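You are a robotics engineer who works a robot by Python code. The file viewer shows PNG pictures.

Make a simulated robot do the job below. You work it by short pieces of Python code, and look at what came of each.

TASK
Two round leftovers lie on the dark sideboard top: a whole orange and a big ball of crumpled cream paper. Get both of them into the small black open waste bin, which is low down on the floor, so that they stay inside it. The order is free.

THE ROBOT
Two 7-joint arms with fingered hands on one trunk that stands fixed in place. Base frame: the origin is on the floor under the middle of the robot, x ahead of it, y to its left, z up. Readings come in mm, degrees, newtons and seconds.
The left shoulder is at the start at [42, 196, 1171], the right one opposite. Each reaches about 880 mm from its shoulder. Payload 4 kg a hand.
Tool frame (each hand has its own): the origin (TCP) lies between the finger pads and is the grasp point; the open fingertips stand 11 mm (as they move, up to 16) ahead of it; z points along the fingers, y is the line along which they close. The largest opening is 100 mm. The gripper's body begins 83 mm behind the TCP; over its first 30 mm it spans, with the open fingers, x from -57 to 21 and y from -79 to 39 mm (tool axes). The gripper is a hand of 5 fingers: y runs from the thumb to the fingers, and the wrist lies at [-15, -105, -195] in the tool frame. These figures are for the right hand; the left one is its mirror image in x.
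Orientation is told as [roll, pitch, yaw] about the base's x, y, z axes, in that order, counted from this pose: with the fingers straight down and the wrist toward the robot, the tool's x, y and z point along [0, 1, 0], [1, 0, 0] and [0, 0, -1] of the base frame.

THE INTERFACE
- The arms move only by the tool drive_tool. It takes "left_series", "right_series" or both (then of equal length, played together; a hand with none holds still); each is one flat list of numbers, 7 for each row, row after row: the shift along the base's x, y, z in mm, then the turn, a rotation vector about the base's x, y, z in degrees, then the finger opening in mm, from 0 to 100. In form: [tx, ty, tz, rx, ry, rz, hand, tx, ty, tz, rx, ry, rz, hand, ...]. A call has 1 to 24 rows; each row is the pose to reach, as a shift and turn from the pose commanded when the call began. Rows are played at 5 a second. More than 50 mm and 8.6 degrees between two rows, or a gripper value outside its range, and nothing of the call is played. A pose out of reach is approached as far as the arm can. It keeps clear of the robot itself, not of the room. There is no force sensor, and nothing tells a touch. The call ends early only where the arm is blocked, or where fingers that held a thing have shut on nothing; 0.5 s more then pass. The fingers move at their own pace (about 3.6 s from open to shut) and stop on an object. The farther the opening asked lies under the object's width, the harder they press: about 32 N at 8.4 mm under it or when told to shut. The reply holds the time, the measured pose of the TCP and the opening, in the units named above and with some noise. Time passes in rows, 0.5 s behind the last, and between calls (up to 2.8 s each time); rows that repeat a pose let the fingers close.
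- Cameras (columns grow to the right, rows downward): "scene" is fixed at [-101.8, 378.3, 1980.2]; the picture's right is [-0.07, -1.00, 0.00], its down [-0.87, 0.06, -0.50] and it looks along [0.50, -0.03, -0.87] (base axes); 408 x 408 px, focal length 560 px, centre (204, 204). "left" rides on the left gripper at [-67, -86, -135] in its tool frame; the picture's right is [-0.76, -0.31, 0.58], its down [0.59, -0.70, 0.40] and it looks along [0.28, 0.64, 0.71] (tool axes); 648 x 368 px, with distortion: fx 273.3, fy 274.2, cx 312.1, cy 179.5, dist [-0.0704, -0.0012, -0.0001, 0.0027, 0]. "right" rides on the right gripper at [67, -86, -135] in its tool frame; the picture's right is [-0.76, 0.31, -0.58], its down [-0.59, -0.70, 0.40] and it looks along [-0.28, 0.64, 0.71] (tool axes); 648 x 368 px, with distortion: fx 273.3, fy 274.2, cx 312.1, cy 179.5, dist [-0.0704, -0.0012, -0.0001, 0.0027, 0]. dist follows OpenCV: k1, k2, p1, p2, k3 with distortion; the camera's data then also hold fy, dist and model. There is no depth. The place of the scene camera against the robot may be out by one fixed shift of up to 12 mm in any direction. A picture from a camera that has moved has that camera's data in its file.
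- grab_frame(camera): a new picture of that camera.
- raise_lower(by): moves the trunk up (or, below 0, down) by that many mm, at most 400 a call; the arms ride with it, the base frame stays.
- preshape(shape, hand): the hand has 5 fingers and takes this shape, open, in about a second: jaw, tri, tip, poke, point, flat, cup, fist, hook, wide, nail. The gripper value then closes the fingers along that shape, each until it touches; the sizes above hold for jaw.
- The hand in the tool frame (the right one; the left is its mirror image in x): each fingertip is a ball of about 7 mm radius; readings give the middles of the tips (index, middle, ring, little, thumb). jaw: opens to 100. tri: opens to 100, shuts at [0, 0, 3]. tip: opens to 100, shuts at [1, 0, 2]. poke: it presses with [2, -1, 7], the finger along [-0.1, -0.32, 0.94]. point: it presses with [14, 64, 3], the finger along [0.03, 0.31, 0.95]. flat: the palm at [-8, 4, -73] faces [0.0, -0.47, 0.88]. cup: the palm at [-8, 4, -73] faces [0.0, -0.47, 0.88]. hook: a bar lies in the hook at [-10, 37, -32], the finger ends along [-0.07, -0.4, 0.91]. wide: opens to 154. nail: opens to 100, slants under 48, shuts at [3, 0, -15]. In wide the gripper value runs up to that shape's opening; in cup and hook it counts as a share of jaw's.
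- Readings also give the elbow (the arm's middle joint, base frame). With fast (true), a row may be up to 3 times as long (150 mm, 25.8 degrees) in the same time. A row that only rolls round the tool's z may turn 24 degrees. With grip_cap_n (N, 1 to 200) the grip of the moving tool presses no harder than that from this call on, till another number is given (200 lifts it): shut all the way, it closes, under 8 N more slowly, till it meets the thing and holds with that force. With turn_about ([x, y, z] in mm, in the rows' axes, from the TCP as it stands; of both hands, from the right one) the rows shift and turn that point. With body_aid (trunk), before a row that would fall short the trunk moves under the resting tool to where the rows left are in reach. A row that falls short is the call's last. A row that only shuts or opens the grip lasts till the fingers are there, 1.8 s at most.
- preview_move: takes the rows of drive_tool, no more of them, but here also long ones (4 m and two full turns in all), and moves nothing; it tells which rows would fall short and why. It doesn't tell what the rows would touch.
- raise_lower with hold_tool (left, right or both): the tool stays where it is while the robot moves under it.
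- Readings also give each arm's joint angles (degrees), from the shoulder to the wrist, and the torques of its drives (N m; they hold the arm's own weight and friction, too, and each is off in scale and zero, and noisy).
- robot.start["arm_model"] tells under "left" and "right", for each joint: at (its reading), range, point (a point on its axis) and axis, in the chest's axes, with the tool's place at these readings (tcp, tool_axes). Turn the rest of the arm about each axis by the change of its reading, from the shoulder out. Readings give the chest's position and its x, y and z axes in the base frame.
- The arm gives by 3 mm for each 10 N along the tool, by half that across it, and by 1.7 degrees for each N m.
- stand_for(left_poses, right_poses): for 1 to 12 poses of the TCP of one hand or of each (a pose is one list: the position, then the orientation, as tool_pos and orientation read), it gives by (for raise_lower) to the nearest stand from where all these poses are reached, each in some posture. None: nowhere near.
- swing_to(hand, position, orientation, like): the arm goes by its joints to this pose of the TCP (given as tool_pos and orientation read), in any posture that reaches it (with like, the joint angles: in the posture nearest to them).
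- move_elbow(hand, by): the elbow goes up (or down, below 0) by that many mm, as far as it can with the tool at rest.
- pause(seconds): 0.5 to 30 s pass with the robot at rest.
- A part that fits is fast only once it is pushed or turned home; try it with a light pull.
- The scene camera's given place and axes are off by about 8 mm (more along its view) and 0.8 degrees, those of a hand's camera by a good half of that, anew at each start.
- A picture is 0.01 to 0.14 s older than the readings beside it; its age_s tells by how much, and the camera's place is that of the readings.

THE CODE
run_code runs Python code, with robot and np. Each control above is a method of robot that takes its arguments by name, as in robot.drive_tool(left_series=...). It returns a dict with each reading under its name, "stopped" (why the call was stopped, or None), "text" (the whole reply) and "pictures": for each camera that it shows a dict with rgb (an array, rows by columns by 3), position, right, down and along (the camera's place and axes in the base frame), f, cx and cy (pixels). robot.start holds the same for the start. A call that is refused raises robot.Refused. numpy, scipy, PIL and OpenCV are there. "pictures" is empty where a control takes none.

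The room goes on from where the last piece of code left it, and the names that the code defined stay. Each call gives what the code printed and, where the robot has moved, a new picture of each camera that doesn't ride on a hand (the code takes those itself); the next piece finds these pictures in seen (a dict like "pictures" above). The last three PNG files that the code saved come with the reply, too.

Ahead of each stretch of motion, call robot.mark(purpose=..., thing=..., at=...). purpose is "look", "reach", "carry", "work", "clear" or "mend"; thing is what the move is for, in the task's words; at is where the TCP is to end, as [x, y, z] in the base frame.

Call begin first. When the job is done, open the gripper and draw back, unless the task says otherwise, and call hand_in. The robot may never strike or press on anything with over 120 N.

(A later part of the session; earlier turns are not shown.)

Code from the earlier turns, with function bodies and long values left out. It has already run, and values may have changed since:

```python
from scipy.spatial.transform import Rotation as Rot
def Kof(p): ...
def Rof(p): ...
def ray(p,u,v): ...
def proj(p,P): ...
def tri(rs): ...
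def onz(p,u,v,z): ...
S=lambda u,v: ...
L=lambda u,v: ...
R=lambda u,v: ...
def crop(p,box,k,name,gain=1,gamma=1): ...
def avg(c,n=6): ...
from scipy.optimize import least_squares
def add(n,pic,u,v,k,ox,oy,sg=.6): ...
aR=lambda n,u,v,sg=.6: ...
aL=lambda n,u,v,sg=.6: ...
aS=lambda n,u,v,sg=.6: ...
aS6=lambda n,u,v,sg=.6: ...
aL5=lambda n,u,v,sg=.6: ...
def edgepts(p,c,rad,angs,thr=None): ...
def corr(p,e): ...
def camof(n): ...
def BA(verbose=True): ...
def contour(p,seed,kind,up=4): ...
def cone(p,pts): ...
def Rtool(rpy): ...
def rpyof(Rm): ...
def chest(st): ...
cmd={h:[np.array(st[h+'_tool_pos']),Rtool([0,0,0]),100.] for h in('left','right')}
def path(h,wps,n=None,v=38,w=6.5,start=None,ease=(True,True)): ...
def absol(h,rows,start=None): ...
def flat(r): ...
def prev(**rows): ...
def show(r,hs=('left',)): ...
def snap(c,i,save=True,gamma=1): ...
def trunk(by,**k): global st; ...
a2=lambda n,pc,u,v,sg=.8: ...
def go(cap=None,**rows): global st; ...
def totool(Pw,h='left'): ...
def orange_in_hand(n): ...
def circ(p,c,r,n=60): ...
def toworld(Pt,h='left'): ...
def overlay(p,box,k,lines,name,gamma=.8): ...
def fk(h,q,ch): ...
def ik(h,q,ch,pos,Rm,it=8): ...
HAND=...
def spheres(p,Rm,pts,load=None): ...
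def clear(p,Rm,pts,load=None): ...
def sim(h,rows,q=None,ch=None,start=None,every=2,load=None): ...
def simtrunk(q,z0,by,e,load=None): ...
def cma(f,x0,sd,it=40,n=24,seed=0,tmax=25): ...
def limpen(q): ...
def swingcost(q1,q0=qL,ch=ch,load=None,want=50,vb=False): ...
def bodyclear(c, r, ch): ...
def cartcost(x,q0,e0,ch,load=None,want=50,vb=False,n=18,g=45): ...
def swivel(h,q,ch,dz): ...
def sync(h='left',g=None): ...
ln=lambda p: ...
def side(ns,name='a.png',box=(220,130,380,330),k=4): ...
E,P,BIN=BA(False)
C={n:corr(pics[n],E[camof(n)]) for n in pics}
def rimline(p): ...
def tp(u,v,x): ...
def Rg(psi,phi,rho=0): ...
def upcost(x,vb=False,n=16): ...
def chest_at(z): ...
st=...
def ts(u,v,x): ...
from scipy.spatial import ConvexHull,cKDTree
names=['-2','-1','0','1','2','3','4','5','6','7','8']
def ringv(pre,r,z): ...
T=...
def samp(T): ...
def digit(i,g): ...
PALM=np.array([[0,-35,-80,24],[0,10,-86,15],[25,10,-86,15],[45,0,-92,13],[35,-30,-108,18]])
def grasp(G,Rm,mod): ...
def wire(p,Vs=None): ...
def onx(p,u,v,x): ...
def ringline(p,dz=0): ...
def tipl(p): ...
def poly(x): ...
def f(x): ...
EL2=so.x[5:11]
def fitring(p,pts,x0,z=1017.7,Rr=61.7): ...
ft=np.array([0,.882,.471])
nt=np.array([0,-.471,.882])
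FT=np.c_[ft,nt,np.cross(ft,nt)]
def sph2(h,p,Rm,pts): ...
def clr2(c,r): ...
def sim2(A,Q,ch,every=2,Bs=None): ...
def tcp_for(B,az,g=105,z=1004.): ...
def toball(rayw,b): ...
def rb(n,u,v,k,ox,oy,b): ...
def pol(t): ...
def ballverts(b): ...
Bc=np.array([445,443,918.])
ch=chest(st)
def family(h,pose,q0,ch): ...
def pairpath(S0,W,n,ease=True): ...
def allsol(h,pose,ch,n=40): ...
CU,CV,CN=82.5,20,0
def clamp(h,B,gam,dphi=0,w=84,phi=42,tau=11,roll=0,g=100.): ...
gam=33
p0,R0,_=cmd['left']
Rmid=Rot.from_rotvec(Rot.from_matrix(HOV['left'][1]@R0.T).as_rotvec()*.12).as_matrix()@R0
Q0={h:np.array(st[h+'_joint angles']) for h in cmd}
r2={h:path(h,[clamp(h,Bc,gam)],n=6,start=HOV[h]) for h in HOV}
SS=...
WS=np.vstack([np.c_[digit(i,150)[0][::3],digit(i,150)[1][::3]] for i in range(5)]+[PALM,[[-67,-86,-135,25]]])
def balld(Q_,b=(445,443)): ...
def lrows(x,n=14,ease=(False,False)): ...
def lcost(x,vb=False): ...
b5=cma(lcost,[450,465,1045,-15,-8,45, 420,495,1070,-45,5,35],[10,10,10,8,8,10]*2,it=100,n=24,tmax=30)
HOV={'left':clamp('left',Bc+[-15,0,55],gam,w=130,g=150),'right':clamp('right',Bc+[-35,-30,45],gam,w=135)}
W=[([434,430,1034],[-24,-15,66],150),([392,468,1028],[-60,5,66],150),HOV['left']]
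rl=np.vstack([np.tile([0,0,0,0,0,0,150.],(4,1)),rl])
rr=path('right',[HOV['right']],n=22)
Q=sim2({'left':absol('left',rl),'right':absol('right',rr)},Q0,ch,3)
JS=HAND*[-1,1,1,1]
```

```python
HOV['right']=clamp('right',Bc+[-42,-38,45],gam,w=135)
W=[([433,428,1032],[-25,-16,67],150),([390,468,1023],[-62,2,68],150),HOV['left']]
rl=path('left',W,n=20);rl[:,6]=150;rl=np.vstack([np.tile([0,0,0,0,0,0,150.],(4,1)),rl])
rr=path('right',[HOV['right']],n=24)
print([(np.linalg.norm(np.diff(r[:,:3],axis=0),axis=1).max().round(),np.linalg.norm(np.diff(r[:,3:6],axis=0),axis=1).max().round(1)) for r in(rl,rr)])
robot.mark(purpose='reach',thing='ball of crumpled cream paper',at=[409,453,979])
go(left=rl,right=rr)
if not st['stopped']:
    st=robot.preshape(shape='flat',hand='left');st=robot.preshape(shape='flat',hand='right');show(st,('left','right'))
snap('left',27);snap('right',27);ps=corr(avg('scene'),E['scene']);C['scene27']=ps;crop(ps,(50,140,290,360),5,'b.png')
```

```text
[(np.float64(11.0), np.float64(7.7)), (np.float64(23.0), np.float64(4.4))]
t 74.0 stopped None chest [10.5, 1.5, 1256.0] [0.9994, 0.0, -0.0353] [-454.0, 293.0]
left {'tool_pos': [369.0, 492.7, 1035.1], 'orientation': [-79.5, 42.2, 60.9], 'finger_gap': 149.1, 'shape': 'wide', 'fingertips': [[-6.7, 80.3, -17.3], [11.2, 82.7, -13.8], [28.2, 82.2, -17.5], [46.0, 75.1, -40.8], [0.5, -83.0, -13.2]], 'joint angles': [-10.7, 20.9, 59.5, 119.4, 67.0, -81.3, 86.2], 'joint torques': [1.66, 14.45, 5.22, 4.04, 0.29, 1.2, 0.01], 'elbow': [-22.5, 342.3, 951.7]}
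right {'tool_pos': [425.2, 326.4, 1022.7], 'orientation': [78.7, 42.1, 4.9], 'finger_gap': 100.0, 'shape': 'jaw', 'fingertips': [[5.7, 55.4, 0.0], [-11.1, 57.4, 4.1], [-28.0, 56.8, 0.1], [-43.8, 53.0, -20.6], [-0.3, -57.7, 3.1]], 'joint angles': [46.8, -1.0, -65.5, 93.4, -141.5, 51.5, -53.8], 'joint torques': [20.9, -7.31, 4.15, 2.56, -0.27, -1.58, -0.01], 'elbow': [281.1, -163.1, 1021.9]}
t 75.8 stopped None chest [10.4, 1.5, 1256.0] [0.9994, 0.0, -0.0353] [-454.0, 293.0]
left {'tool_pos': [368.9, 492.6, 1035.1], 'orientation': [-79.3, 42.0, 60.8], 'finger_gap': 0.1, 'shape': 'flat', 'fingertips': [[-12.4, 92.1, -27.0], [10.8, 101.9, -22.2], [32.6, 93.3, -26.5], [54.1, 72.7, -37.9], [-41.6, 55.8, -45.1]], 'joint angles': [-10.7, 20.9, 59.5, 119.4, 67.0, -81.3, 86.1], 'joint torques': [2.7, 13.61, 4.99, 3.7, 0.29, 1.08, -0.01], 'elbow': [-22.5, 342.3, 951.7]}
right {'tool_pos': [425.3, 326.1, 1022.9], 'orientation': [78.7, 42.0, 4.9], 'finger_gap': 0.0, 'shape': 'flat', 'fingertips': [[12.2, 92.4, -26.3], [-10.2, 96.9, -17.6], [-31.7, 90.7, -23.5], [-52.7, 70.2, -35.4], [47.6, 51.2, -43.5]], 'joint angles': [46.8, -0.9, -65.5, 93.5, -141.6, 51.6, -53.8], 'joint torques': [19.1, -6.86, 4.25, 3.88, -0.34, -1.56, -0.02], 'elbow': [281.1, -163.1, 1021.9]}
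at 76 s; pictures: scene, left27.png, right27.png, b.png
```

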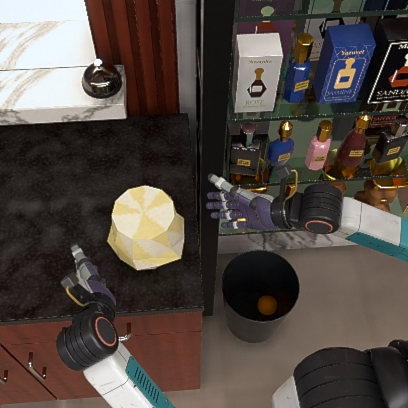

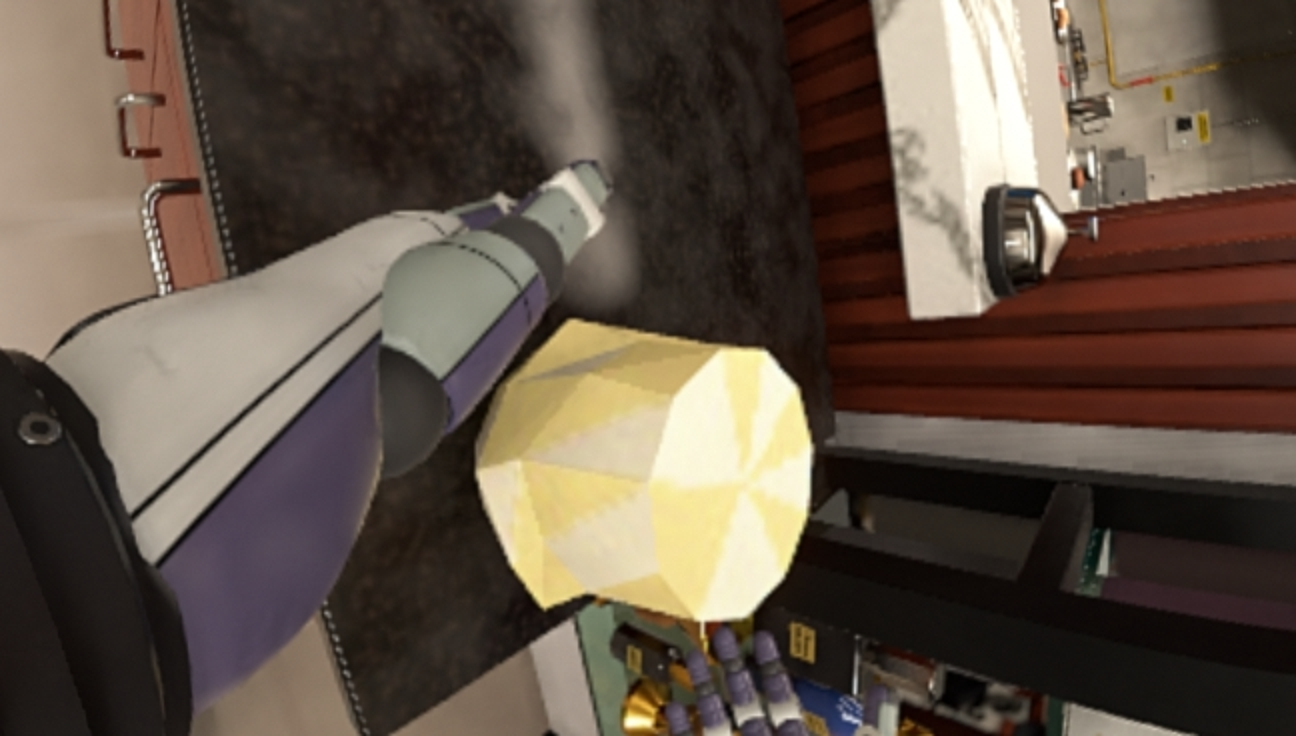

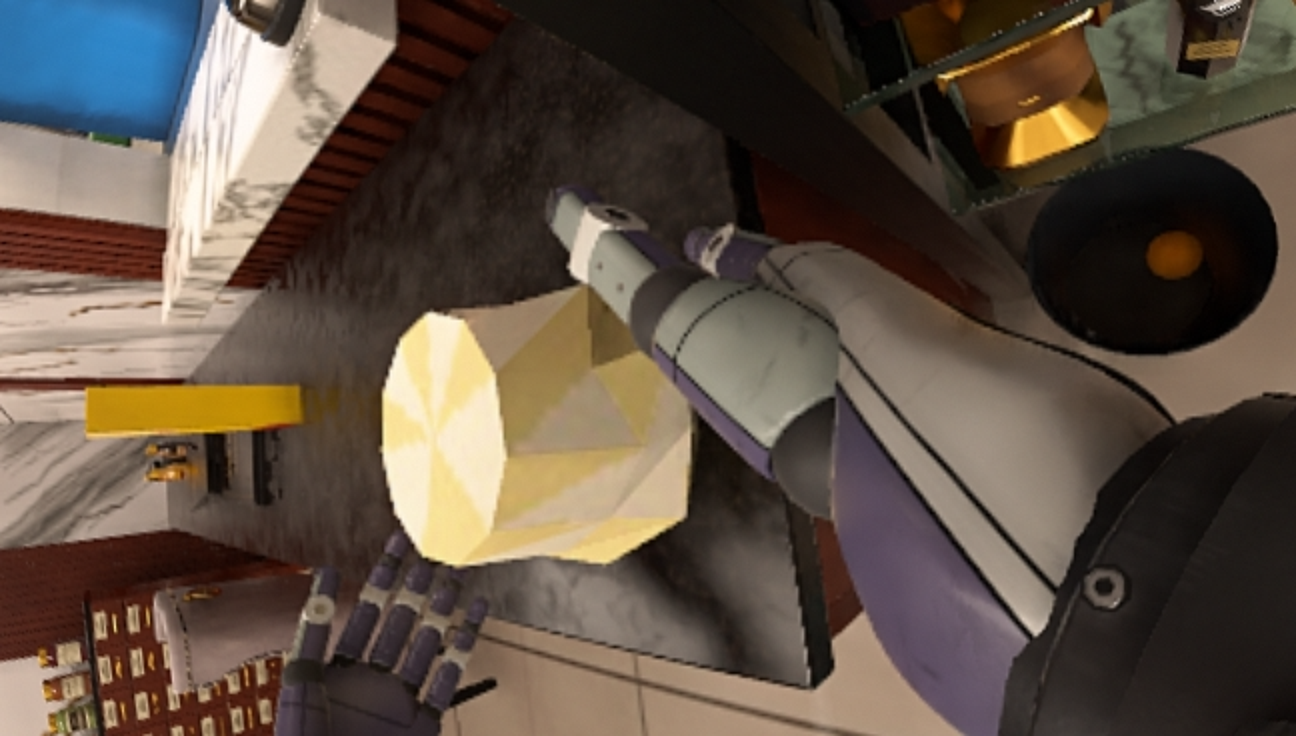

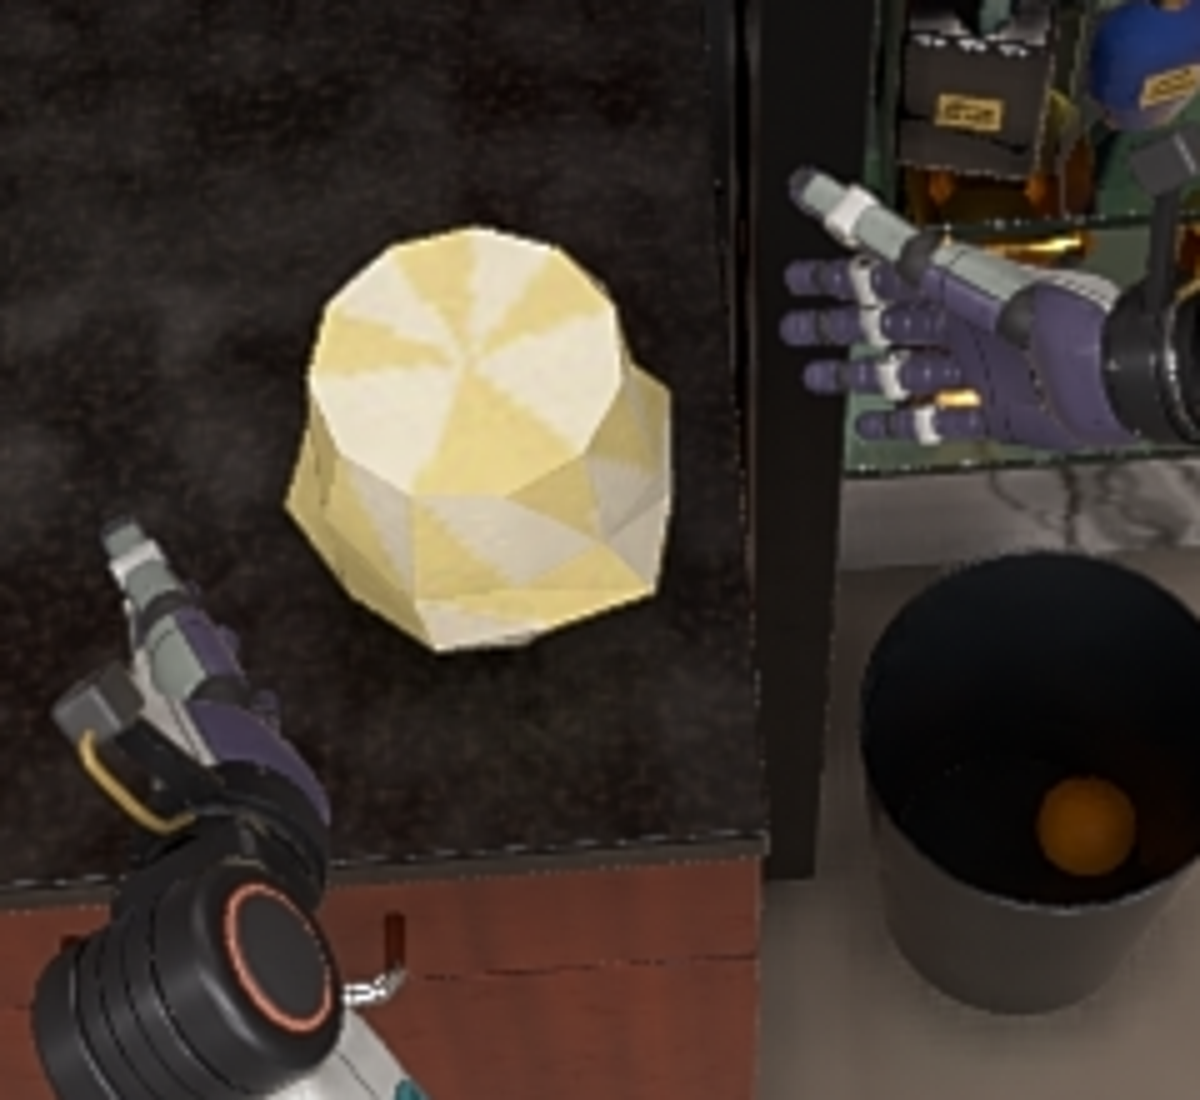

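```python
C['left27']=corr(C['left27'],EL2)
OS={'t5':(307,375),'t6':(327,300),'t7':(388,247),'t8':(475,225),'t-2':(557,247),'t-1':(613,305),'t0':(625,372),'t1':(585,452),'t2':(507,497),'t3':(412,493),'t4':(340,450),'b5':(285,507),'b4':(343,587),'b3':(437,652),'b1':(655,592),'b0':(672,490),'b-1':(670,390),'m1':(600,545),'m3':(413,598)}
OL={'t5':(722,346),'t6':(765,349),'t4':(675,395),'t3':(650,482),'t2':(660,575),'t1':(701,621),'t0':(748,616),'b5':(570,318),'b4':(500,385),'b3':(475,467),'b1':(543,609),'m3':(523,460)}
OR={'t-2':(463,318),'t-1':(493,372),'t0':(507,455),'t1':(492,533),'t2':(458,567),'b1':(688,518),'m1':(597,520),'b0':(692,415)}
W3={}
for n in OS:
    rs=[ray(ps,OS[n][0]/5+49.5,OS[n][1]/5+139.5)]
    if n in OL: rs.append(ray(C['left27'],OL[n][0]/2-.5,OL[n][1]/2-.5))
    if n in OR: rs.append(ray(C['right27'],OR[n][0]/2-.5,OR[n][1]/2-.5))
    if len(rs)>1: t=tri(rs);W3[n]=t[0];print(n,t)
idx={pre+k:11*r+i for r,pre in enumerate('tmbf') for i,k in enumerate(names)}
s_=least_squares(lambda b:np.ravel([ballverts(b)[idx[n]]+[0,0,b[3]]-W3[n] for n in W3]),[445,443,94,0],loss='soft_l1');bp3=s_.x;print(bp3,np.abs(s_.fun).max())
print('corner',tri([ray(C['left27'],368/2-.5,740/2-.5),ray(C['right27'],813/2-.5,688/2-.5),ray(ps,766/5+49.5,832/5+139.5)]))
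BW=ballverts(bp3)+[0,0,bp3[3]]
for n in ('b5','b4','b3','b1'):BW[idx[n]]=W3[n]
BV=BW.copy();bc2=np.array([bp3[0],bp3[1],1017]);MOD={'hull':samp(ConvexHull(BV).simplices),'mesh':samp(T)}
tips=np.array([[-12.4,92.1,-27.0],[10.8,101.9,-22.2],[32.6,93.3,-26.5],[54.1,72.7,-37.9],[-41.6,55.8,-45.1]]);mcps=np.array([[-6,25,-65],[11,28,-63],[28,24,-65],[44,14,-71],[-20,-20,-88]])
print('tips uv n',[((t_-[0,4,-73])@ft).round() for t_ in tips],[((t_-[0,4,-73])@nt).round(1) for t_ in tips])
tt=np.linspace(0,1,21)[:,None];FP=np.array([a+tt*(b-a) for a,b in zip(tips,mcps)]);FRr=np.linspace(7,9,21)
def touch(h,B,gam,mod,**k):
    tr,Ps,Ns=MOD[mod];out=[]
    for i in range(5):
        for w in np.arange(115,60,-.5):
            p_,Rm,_=clamp(h,B,gam,w=w,**k);Qp=(FP[i]*[1 if h=='left' else -1,1,1])@Rm.T+p_;d,ix=tr.query(Qp,distance_upper_bound=15);j=(d-FRr).argmin()
            if d[j]<FRr[j]:
                n=(Ps[ix[j]]-Qp[j])/d[j];a=np.array([np.cos(np.radians(gam)),np.sin(np.radians(gam)),0]);out.append((i,float(w),'a',round((Qp[j]-B)@a),'z',round(Ps[ix[j]][2]),'n',round(np.degrees(np.arcsin(n@a))),round(np.degrees(np.arcsin(n[2])))));break
    return out,round((clamp(h,B,gam,**k)[0]+(tips*[1 if h=='left' else -1,1,1])@Rm.T)[:,2].min()-7)
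Bc=np.array([bp3[0],bp3[1],918.])
for mod in MOD:
    for h in HOV:print(mod,h,touch(h,Bc,gam,mod))
```

```text
t5 (array([ 443.5,  511.5, 1021.4]), [0.4, 0.4])
t6 (array([ 477.3,  503.5, 1020.2]), [1.0, 1.0])
t-2 (array([ 497. ,  413. , 1021.1]), [1.2, 1.2])
t-1 (array([ 468.6,  392.1, 1021.3]), [1.4, 1.4])
t0 (array([ 435.4,  388.9, 1020.9]), [1.1, 1.0, 0.4])
t1 (array([ 403.3,  405.8, 1020.9]), [0.6, 0.3, 0.3])
t2 (array([ 386.4,  436.1, 1020.9]), [0.8, 0.4, 1.1])
t3 (array([ 389.6,  471.8, 1021. ]), [0.1, 0.1])
t4 (array([ 410. ,  499.1, 1021.2]), [0.0, 0.0])
b5 (array([428.3, 531.4, 941.1]), [0.2, 0.2])
b4 (array([391.3, 507.8, 931.1]), [3.5, 3.5])
b3 (array([367.9, 471.8, 923.7]), [1.0, 1.0])
b1 (array([390.7, 382.1, 917.5]), [0.6, 0.4, 0.6])
b0 (array([442.4, 373.6, 910.9]), [2.5, 2.5])
m1 (array([395.7, 404.5, 959.1]), [2.9, 2.9])
m3 (array([374.8, 477.8, 959.6]), [0.1, 0.1])
[446.23527772 449.90787892  94.16897182   6.26047984] 8.992679175281296
corner (array([296.8, 344.1, 880.1]), [0.6, 0.7, 1.1])
tips uv n [np.float64(99.0), np.float64(110.0), np.float64(101.0), np.float64(77.0), np.float64(59.0)] [np.float64(-0.9), np.float64(-1.3), np.float64(-1.0), np.float64(-1.4), np.float64(0.2)]
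hull left ([(0, 80.0, 'a', 22, 'z', 939, 'n', 0, -1), (1, 81.0, 'a', -5, 'z', 933, 'n', 0, -3), (2, 79.5, 'a', -12, 'z', 916, 'n', 5, 22), (3, 69.5, 'a', -27, 'z', 899, 'n', 17, 24), (4, 63.5, 'a', 24, 'z', 976, 'n', -10, -19)], 889)
hull right ([(0, 85.0, 'a', 13, 'z', 946, 'n', -1, -6), (1, 89.5, 'a', -1, 'z', 931, 'n', -4, -2), (2, 90.0, 'a', -14, 'z', 920, 'n', 22, 32), (3, 74.0, 'a', -40, 'z', 915, 'n', 25, 27), (4, 72.5, 'a', 24, 'z', 976, 'n', -3, -21)], 889)
mesh left ([(0, 80.0, 'a', 22, 'z', 939, 'n', -1, -1), (1, 81.0, 'a', -5, 'z', 933, 'n', 2, -2), (2, 79.5, 'a', -12, 'z', 916, 'n', 5, 22), (3, 69.5, 'a', -27, 'z', 899, 'n', 17, 24)], 889)
mesh right ([(0, 82.5, 'a', 31, 'z', 933, 'n', -11, 7), (1, 88.5, 'a', 8, 'z', 923, 'n', -12, 2), (2, 90.0, 'a', -14, 'z', 920, 'n', 22, 32), (3, 74.0, 'a', -40, 'z', 915, 'n', 26, 28), (4, 72.5, 'a', 24, 'z', 976, 'n', -3, -21)], 889)
at 76 s; pictures: none, as the robot has not moved
```

```python
for g_ in (33,38):
  av=np.array([np.cos(np.radians(g_)),np.sin(np.radians(g_)),0])
  for sh in (0,10,20):
    for h in HOV:
        print(g_,sh,h,[(o[0],o[1],o[3]+sh,o[5],o[7],o[8]) for o in touch(h,Bc+sh*av,g_,'hull')[0]])
```

```text
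33 0 left [(0, 80.0, 22, 939, 0, -1), (1, 81.0, -5, 933, 0, -3), (2, 79.5, -12, 916, 5, 22), (3, 69.5, -27, 899, 17, 24), (4, 63.5, 24, 976, -10, -19)]
33 0 right [(0, 85.0, 13, 946, -1, -6), (1, 89.5, -1, 931, -4, -2), (2, 90.0, -14, 920, 22, 32), (3, 74.0, -40, 915, 25, 27), (4, 72.5, 24, 976, -3, -21)]
33 10 left [(0, 79.5, 29, 941, 1, -6), (1, 81.0, 5, 936, -4, 13), (2, 81.5, -16, 930, 10, 23), (3, 73.0, -17, 899, 18, 24), (4, 61.5, 30, 979, -10, -15)]
33 10 right [(0, 84.0, 17, 950, 1, -9), (1, 88.0, 5, 935, -12, 7), (2, 92.5, -10, 922, -3, 4), (3, 79.5, -32, 917, 27, 23), (4, 70.0, 30, 978, -24, -23)]
33 20 left [(0, 76.5, 33, 944, -26, -15), (1, 80.5, 12, 937, -2, 5), (2, 82.0, -8, 932, -5, 18), (3, 76.0, -9, 901, 11, 22)]
33 20 right [(0, 82.5, 23, 954, -12, 7), (1, 87.0, 9, 940, -13, 7), (2, 91.0, -6, 927, -3, -3), (3, 84.5, -24, 919, 29, 20), (4, 67.0, 28, 984, -11, -23)]
38 0 left [(0, 78.5, 25, 938, -7, 9), (1, 82.0, -1, 932, -8, 10), (2, 78.5, -6, 910, 14, 22), (3, 70.5, -46, 922, 14, 22), (4, 63.0, 24, 977, -15, -16)]
38 0 right [(0, 85.5, 10, 949, -7, 4), (1, 88.5, -5, 935, -8, 7), (2, 91.0, -20, 922, 16, 4), (3, 74.5, -40, 916, 28, 32), (4, 73.0, 24, 976, -30, -24)]
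38 10 left [(0, 77.5, 32, 940, -7, 4), (1, 81.0, 5, 934, -6, 1), (2, 81.0, -7, 922, 11, 22), (3, 73.0, -38, 925, 15, 21), (4, 60.5, 18, 985, -9, -15)]
38 10 right [(0, 84.5, 13, 953, -4, 2), (1, 87.5, -1, 939, 0, 1), (2, 90.5, -13, 925, -9, 7), (3, 81.0, -32, 919, 27, 33), (4, 70.0, 22, 982, -15, -25)]
38 20 left [(0, 76.0, 39, 941, -22, -5), (1, 80.0, 12, 936, -4, -7), (2, 83.0, -8, 931, 6, 10), (3, 76.0, -31, 927, 14, 19)]
38 20 right [(0, 83.5, 17, 958, -1, 0), (1, 86.5, 6, 943, -9, 8), (2, 89.5, -8, 931, -8, 7), (3, 87.5, -24, 921, 25, 34), (4, 66.5, 20, 988, -3, -24)]
at 76 s; pictures: none, as the robot has not moved
```

```python
gam=35;av=np.array([np.cos(np.radians(gam)),np.sin(np.radians(gam)),0]);lv=np.array([-av[1],av[0],0])
B1=Bc+8*av-5*lv   # middle between the palms; first touch at w=86
def rel(h,poses): 
    p0,R0,_=cmd[h];return np.array([np.r_[p_-p0,Rot.from_matrix(Rm@R0.T).as_rotvec(degrees=True),100] for p_,Rm,_ in poses])
RR_={}
for h in HOV:
    cmd[h][2]=100.
    a=path(h,[clamp(h,B1+[-4,-3,10],gam,w=108),clamp(h,B1,gam,w=94)],n=6,ease=(True,False))
    RR_[h]=np.vstack([a,rel(h,[clamp(h,B1,gam,w=w) for w in (89,86,83.5,81.5)])])
Q0={h:np.array(st[h+'_joint angles']) for h in cmd}
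Q=sim2({h:absol(h,RR_[h]) for h in HOV},Q0,chest(st),3)
t=robot.preview_move(left_series=flat(RR_['left']),right_series=flat(RR_['right']))['text'];print(t)
if t.startswith('every row'):
    robot.mark(purpose='reach',thing='ball of crumpled cream paper',at=[round(float(x)) for x in clamp('left',B1,gam,w=81.5)[0]])
    tips0={h:np.array(st[h+'_fingertips']) for h in HOV}
    go(**RR_)
def feel():
    for h in HOV:
        Rm=Rtool(st[h+'_orientation']);n=cmd[h][1]@nt;cp=np.array([20 if h=='left' else -20,4,-73])+CU*ft
        print(h,'tip defl',((tips0[h]-st[h+'_fingertips'])@nt).round(1),'hand give',round((cmd[h][0]+cmd[h][1]@cp-st[h+'_tool_pos']-Rm@cp)@n,1),'lowest',toworld(st[h+'_fingertips'],h)[:,2].min().round()-7)
feel();snap('left',28);snap('right',28);crop(avg('scene'),(50,140,290,360),5,'b.png')
```

```text
0  | l [ 371.  491. 1029.] q[-11.  20.  59. 120.  66. -81.  86.] e0 elb[-23. 341. 947.] (58, 20, 'side', 214) | r [ 432.  330. 1022.] q[  47.   -2.  -65.   91. -140.   51.  -55.] e0 elb[ 283. -158. 1025.] (58, 18, 'post', 118) mutual 260
3  | l [394. 480. 997.] q[ -9.  17.  54. 118.  60. -76.  85.] e0 elb[-15. 320. 937.] (25, 20, 'side', 179) | r [459. 373. 999.] q[  51.   -9.  -67.   75. -134.   43.  -63.] e1 elb[ 289. -115. 1043.] (29, 19, 'side', 87) mutual 216
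6  | l [416. 463. 979.] q[ -7.  15.  49. 117.  56. -73.  85.] e0 elb[ -4. 307. 931.] (8, 20, 'side', 154) | r [454. 409. 979.] q[  50.  -15.  -68.   65. -134.   39.  -66.] e0 elb[ 280.  -80. 1049.] (8, 20, 'side', 89) mutual 157
9  | l [420. 457. 979.] q[ -7.  14.  48. 117.  55. -73.  85.] e0 elb[ -1. 304. 929.] (8, 20, 'side', 152) | r [450. 415. 979.] q[  50.  -16.  -68.   65. -135.   39.  -65.] e0 elb[ 278.  -74. 1049.] (8, 20, 'side', 93) mutual 142
every row is in reach
left fingertips at the last pose, as now bent (base frame): [[435.0, 540.0, 931.0], [431.0, 532.0, 907.0], [415.0, 519.0, 898.0], [389.0, 500.0, 897.0], [421.0, 541.0, 979.0]]
right fingertips at the last pose, as now bent (base frame): [[531.0, 402.0, 929.0], [519.0, 405.0, 908.0], [502.0, 393.0, 897.0], [476.0, 374.0, 898.0], [529.0, 392.0, 985.0]]
t 78.3 stopped None chest [10.5, 1.4, 1256.1] [0.9994, 0.0001, -0.0353] [-454.0, 293.0]
left {'tool_pos': [419.5, 457.8, 979.1], 'orientation': [-79.3, 42.1, 62.9], 'finger_gap': 0.1, 'shape': 'flat', 'fingertips': [[-12.4, 92.1, -27.0], [10.8, 101.9, -22.2], [32.1, 93.8, -25.7], [54.1, 72.7, -37.9], [-40.8, 56.9, -44.1]], 'joint angles': [-7.1, 14.3, 49.0, 117.2, 55.7, -73.2, 85.0], 'joint torques': [3.54, 11.82, 4.59, 4.99, 0.35, 1.03, -0.13], 'elbow': [-0.6, 303.6, 931.7]}
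right {'tool_pos': [451.2, 416.0, 978.2], 'orientation': [79.0, 42.1, 6.7], 'finger_gap': 93.1, 'shape': 'flat', 'fingertips': [[11.1, 91.3, -27.7], [-11.0, 103.1, -22.7], [-32.3, 93.7, -25.9], [-54.3, 71.3, -38.3], [40.6, 55.7, -45.5]], 'joint angles': [63.5, -13.4, -87.4, 64.2, -128.2, 27.6, -47.6], 'joint torques': [22.79, -6.86, 4.87, 2.42, -0.34, -1.51, -0.04], 'elbow': [319.2, -87.2, 1100.7]}
left tip defl [ 0.   0.  -0.5  0.  -0.4] hand give 0.7 lowest 889.0
right tip defl [0.7 7.4 3.5 3.1 3.9] hand give 0.0 lowest 889.0
at 78 s; pictures: scene, left28.png, right28.png, b.png
```

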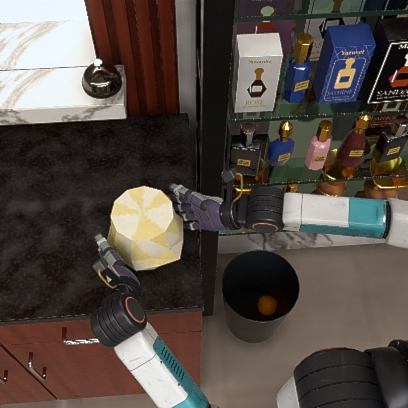

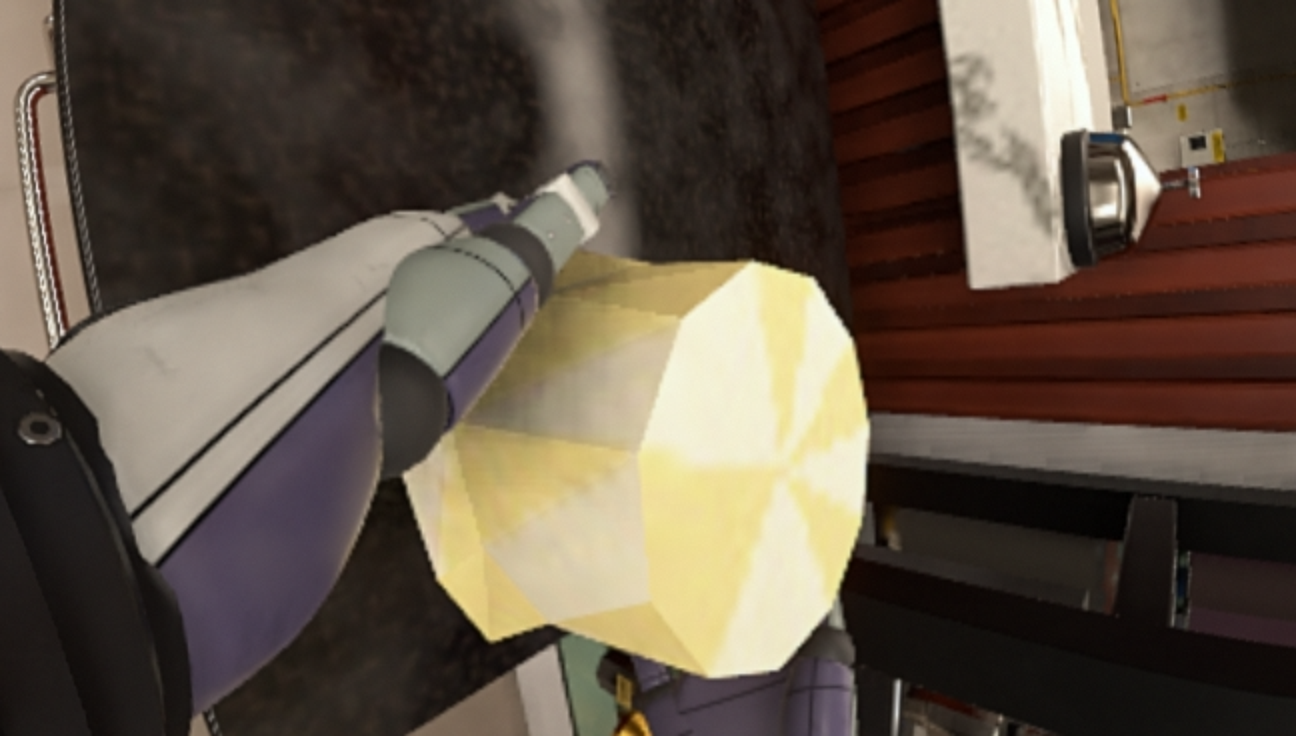

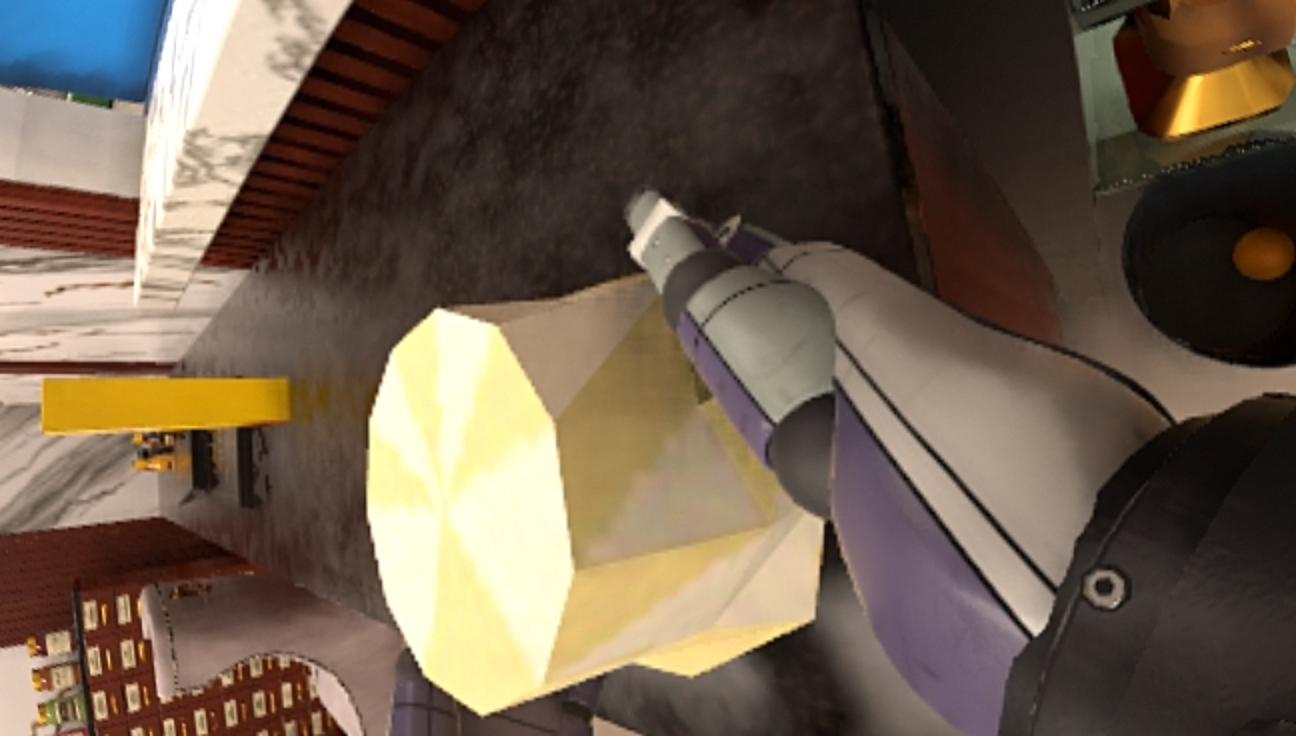

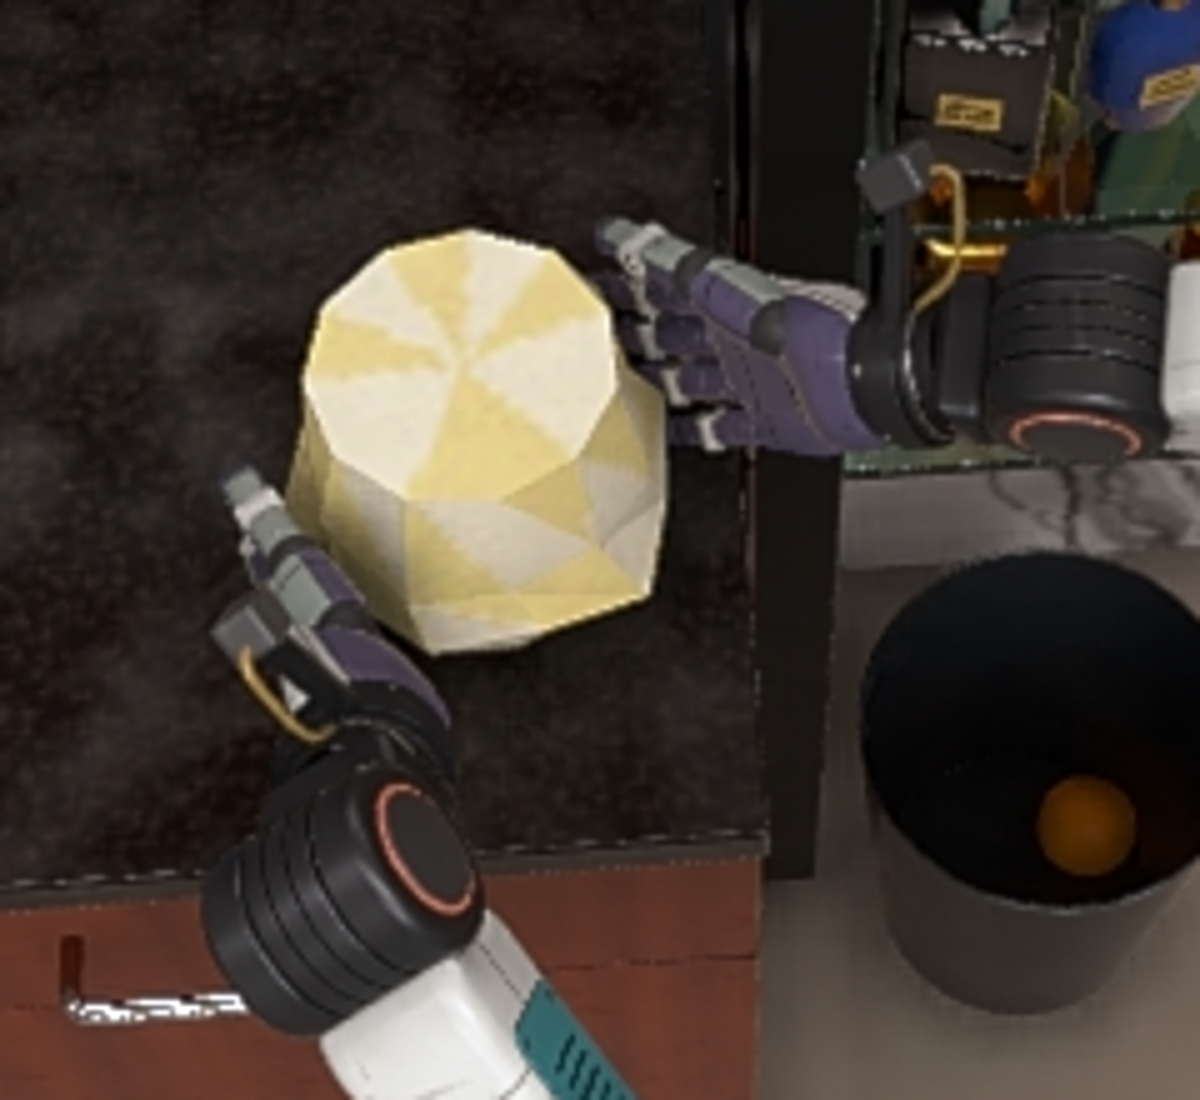

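```python
tips0['right']=tips0['left']*[-1,1,1]
go(**{h:rel(h,[clamp(h,B1,gam,w=w) for w in (79.5,77.5)]) for h in HOV});feel()
snap('left',29,False);snap('right',29,False);side(['left28','left29'],'a.png',(170,60,470,368),2);side(['right28','right29'],'c.png',(170,60,470,368),2);crop(avg('scene'),(70,160,230,310),7,'b.png')
```

```text
t 79.3 stopped None chest [10.5, 1.5, 1256.1] [0.9994, 0.0001, -0.0353] [-454.0, 293.0]
left {'tool_pos': [421.5, 453.9, 979.5], 'orientation': [-79.3, 42.2, 62.9], 'finger_gap': 0.1, 'shape': 'flat', 'fingertips': [[-11.7, 92.6, -27.6], [10.8, 101.9, -22.2], [32.4, 93.6, -26.8], [54.1, 72.7, -37.9], [-40.8, 56.9, -44.1]], 'joint angles': [-6.9, 14.0, 48.4, 117.5, 55.0, -73.0, 85.3], 'joint torques': [4.64, 11.27, 4.27, 4.46, 0.34, 1.04, 0.02], 'elbow': [1.1, 300.2, 930.6]}
right {'tool_pos': [448.6, 418.2, 978.0], 'orientation': [79.0, 42.1, 6.7], 'finger_gap': 93.1, 'shape': 'flat', 'fingertips': [[11.1, 91.3, -27.7], [-11.0, 103.1, -22.7], [-32.8, 93.3, -25.7], [-54.3, 71.3, -38.3], [40.6, 55.7, -45.5]], 'joint angles': [63.3, -13.9, -87.4, 63.8, -128.7, 27.7, -47.2], 'joint torques': [22.19, -8.15, 4.38, 2.03, -0.37, -1.68, -0.09], 'elbow': [317.4, -84.0, 1099.6]}
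left tip defl [ 0.8  0.   0.4  0.  -0.4] hand give 0.3 lowest 889.0
right tip defl [ 0.2  1.  -0.7 -0.3  0.3] hand give 0.7 lowest 888.0
at 79 s; pictures: scene, a.png, c.png, b.png
```

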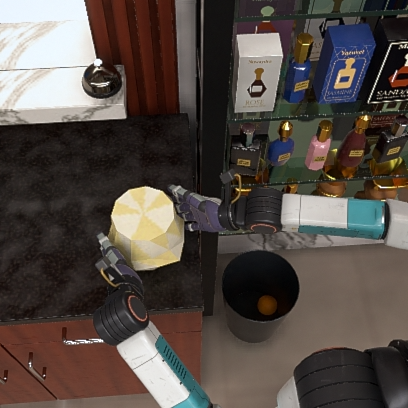

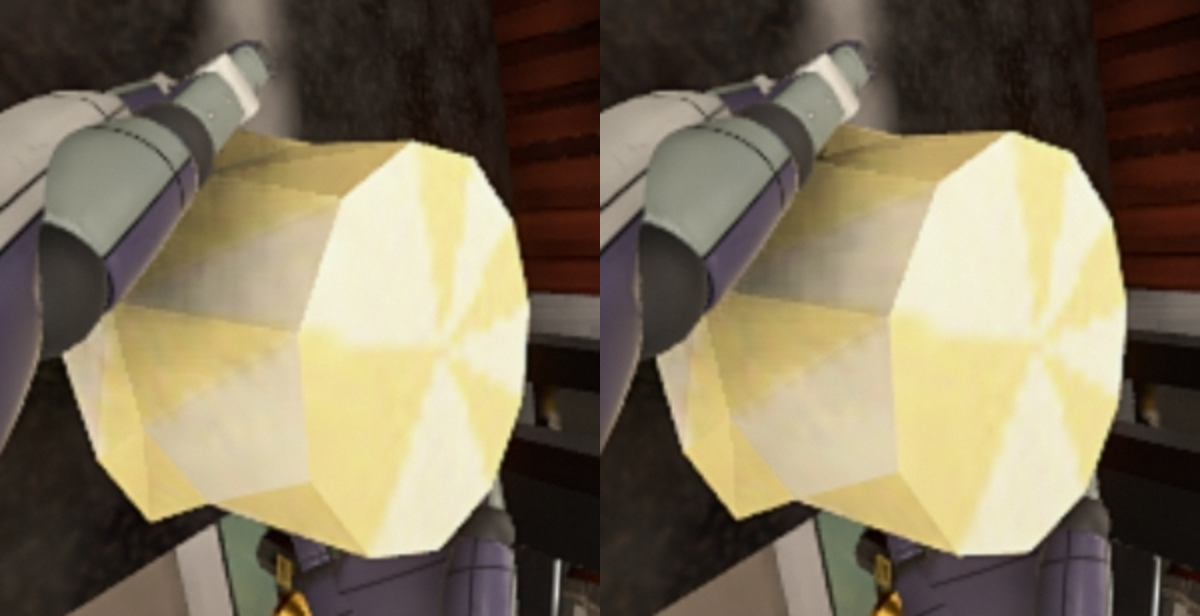

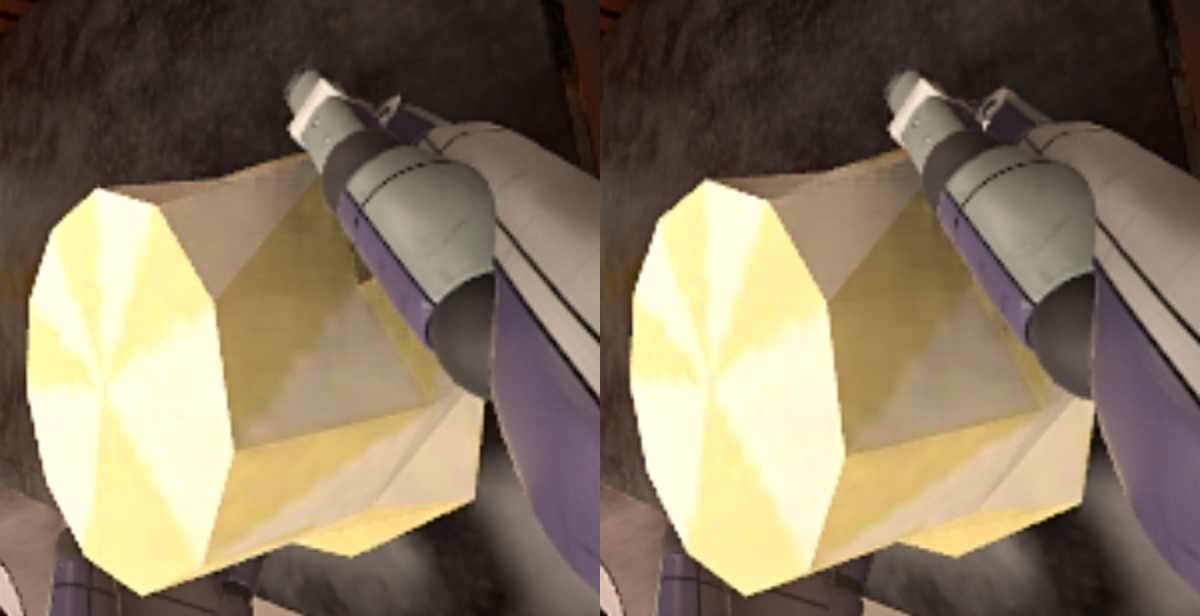

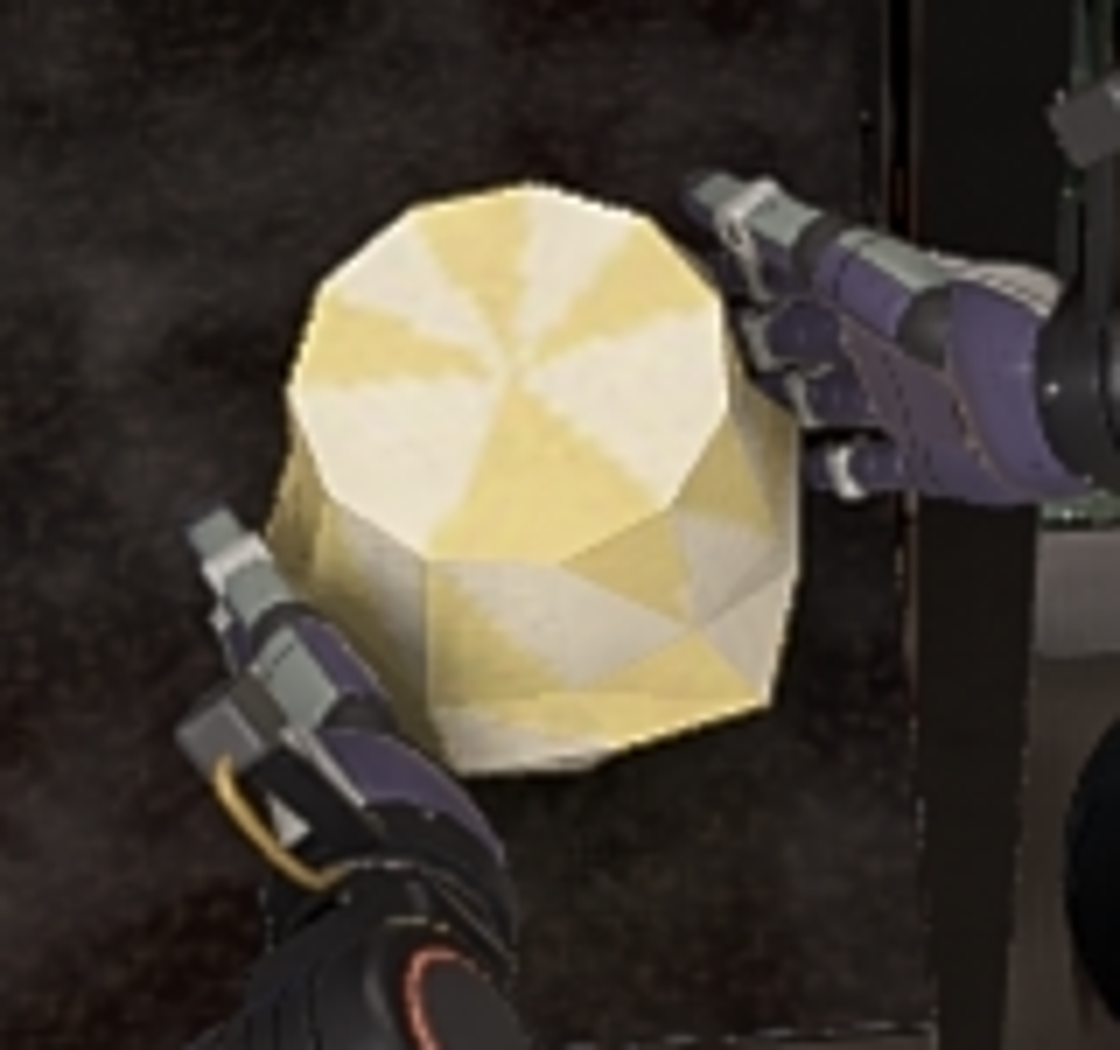

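```python
tq0={'left':(np.array([3.54,11.82,4.59,4.99,0.35,1.03,-0.13])+[4.64,11.27,4.27,4.46,0.34,1.04,0.02])/2,'right':np.array([22.79,-6.86,4.87,2.42,-0.34,-1.51,-0.04])}
def force():
    for h in HOV:
        p_,Rm,pts,ax=fk(h,np.array(st[h+'_joint angles']),chest(st));c=p_+Rm@(np.array([15 if h=='left' else -15,4,-73])+60*ft)
        J=np.cross(ax,c-pts)@(Rm@nt)/1000;wt=1/np.array([.8,.8,.5,.5,.1,.1,.1]);d=np.array(st[h+'_joint torques'])-tq0[h]
        print(h,'per10N',(10*J).round(1),'d',d.round(2),'F',round((J*wt)@(d*wt)/((J*wt)@(J*wt)),1))
go(**{h:rel(h,[clamp(h,B1,gam,w=w) for w in (75.5,73.5)]) for h in HOV});feel();force()
snap('left',30,False);snap('right',30,False);side(['left29','left30'],'a.png',(170,60,470,368),2);side(['right29','right30'],'c.png',(170,60,470,368),2);crop(avg('scene'),(70,160,230,310),7,'b.png')
```

```text
t 80.3 stopped None chest [10.5, 1.5, 1256.1] [0.9994, 0.0, -0.0353] [-454.0, 293.0]
left {'tool_pos': [424.9, 452.5, 979.9], 'orientation': [-79.1, 42.0, 63.2], 'finger_gap': 0.1, 'shape': 'flat', 'fingertips': [[-11.7, 92.6, -27.6], [10.8, 101.9, -22.2], [31.5, 94.2, -27.6], [54.1, 72.7, -37.9], [-40.8, 56.9, -44.1]], 'joint angles': [-6.8, 13.8, 48.0, 117.9, 54.3, -73.0, 85.8], 'joint torques': [4.04, 10.96, 2.35, 5.44, 0.69, 0.92, 0.03], 'elbow': [0.1, 300.4, 929.6]}
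right {'tool_pos': [446.7, 420.2, 977.4], 'orientation': [78.7, 42.0, 6.4], 'finger_gap': 0.1, 'shape': 'flat', 'fingertips': [[12.3, 91.7, -26.2], [-10.7, 102.8, -24.0], [-32.8, 94.5, -28.5], [-54.3, 71.3, -38.3], [40.6, 55.7, -45.5]], 'joint angles': [63.1, -14.3, -87.3, 63.8, -129.7, 28.1, -46.6], 'joint torques': [21.7, -8.9, 4.95, 3.05, -0.11, -1.89, 0.09], 'elbow': [315.0, -83.2, 1101.3]}
left tip defl [ 0.8  0.   1.4  0.  -0.4] hand give 1.4 lowest 890.0
right tip defl [-0.9  2.   2.3 -0.3  0.3] hand give 2.4 lowest 887.0
left per10N [ 2.5 -1.2 -4.2  2.   2.  -0.2  0. ] d [-0.05 -0.58 -2.08  0.72  0.34 -0.12  0.08] F 2.2
right per10N [-0.9 -7.8  0.1  4.5  0.7 -1.5  0. ] d [-1.09 -2.04  0.08  0.63  0.23 -0.38  0.13] F 2.5
at 80 s; pictures: scene, a.png, c.png, b.png
```

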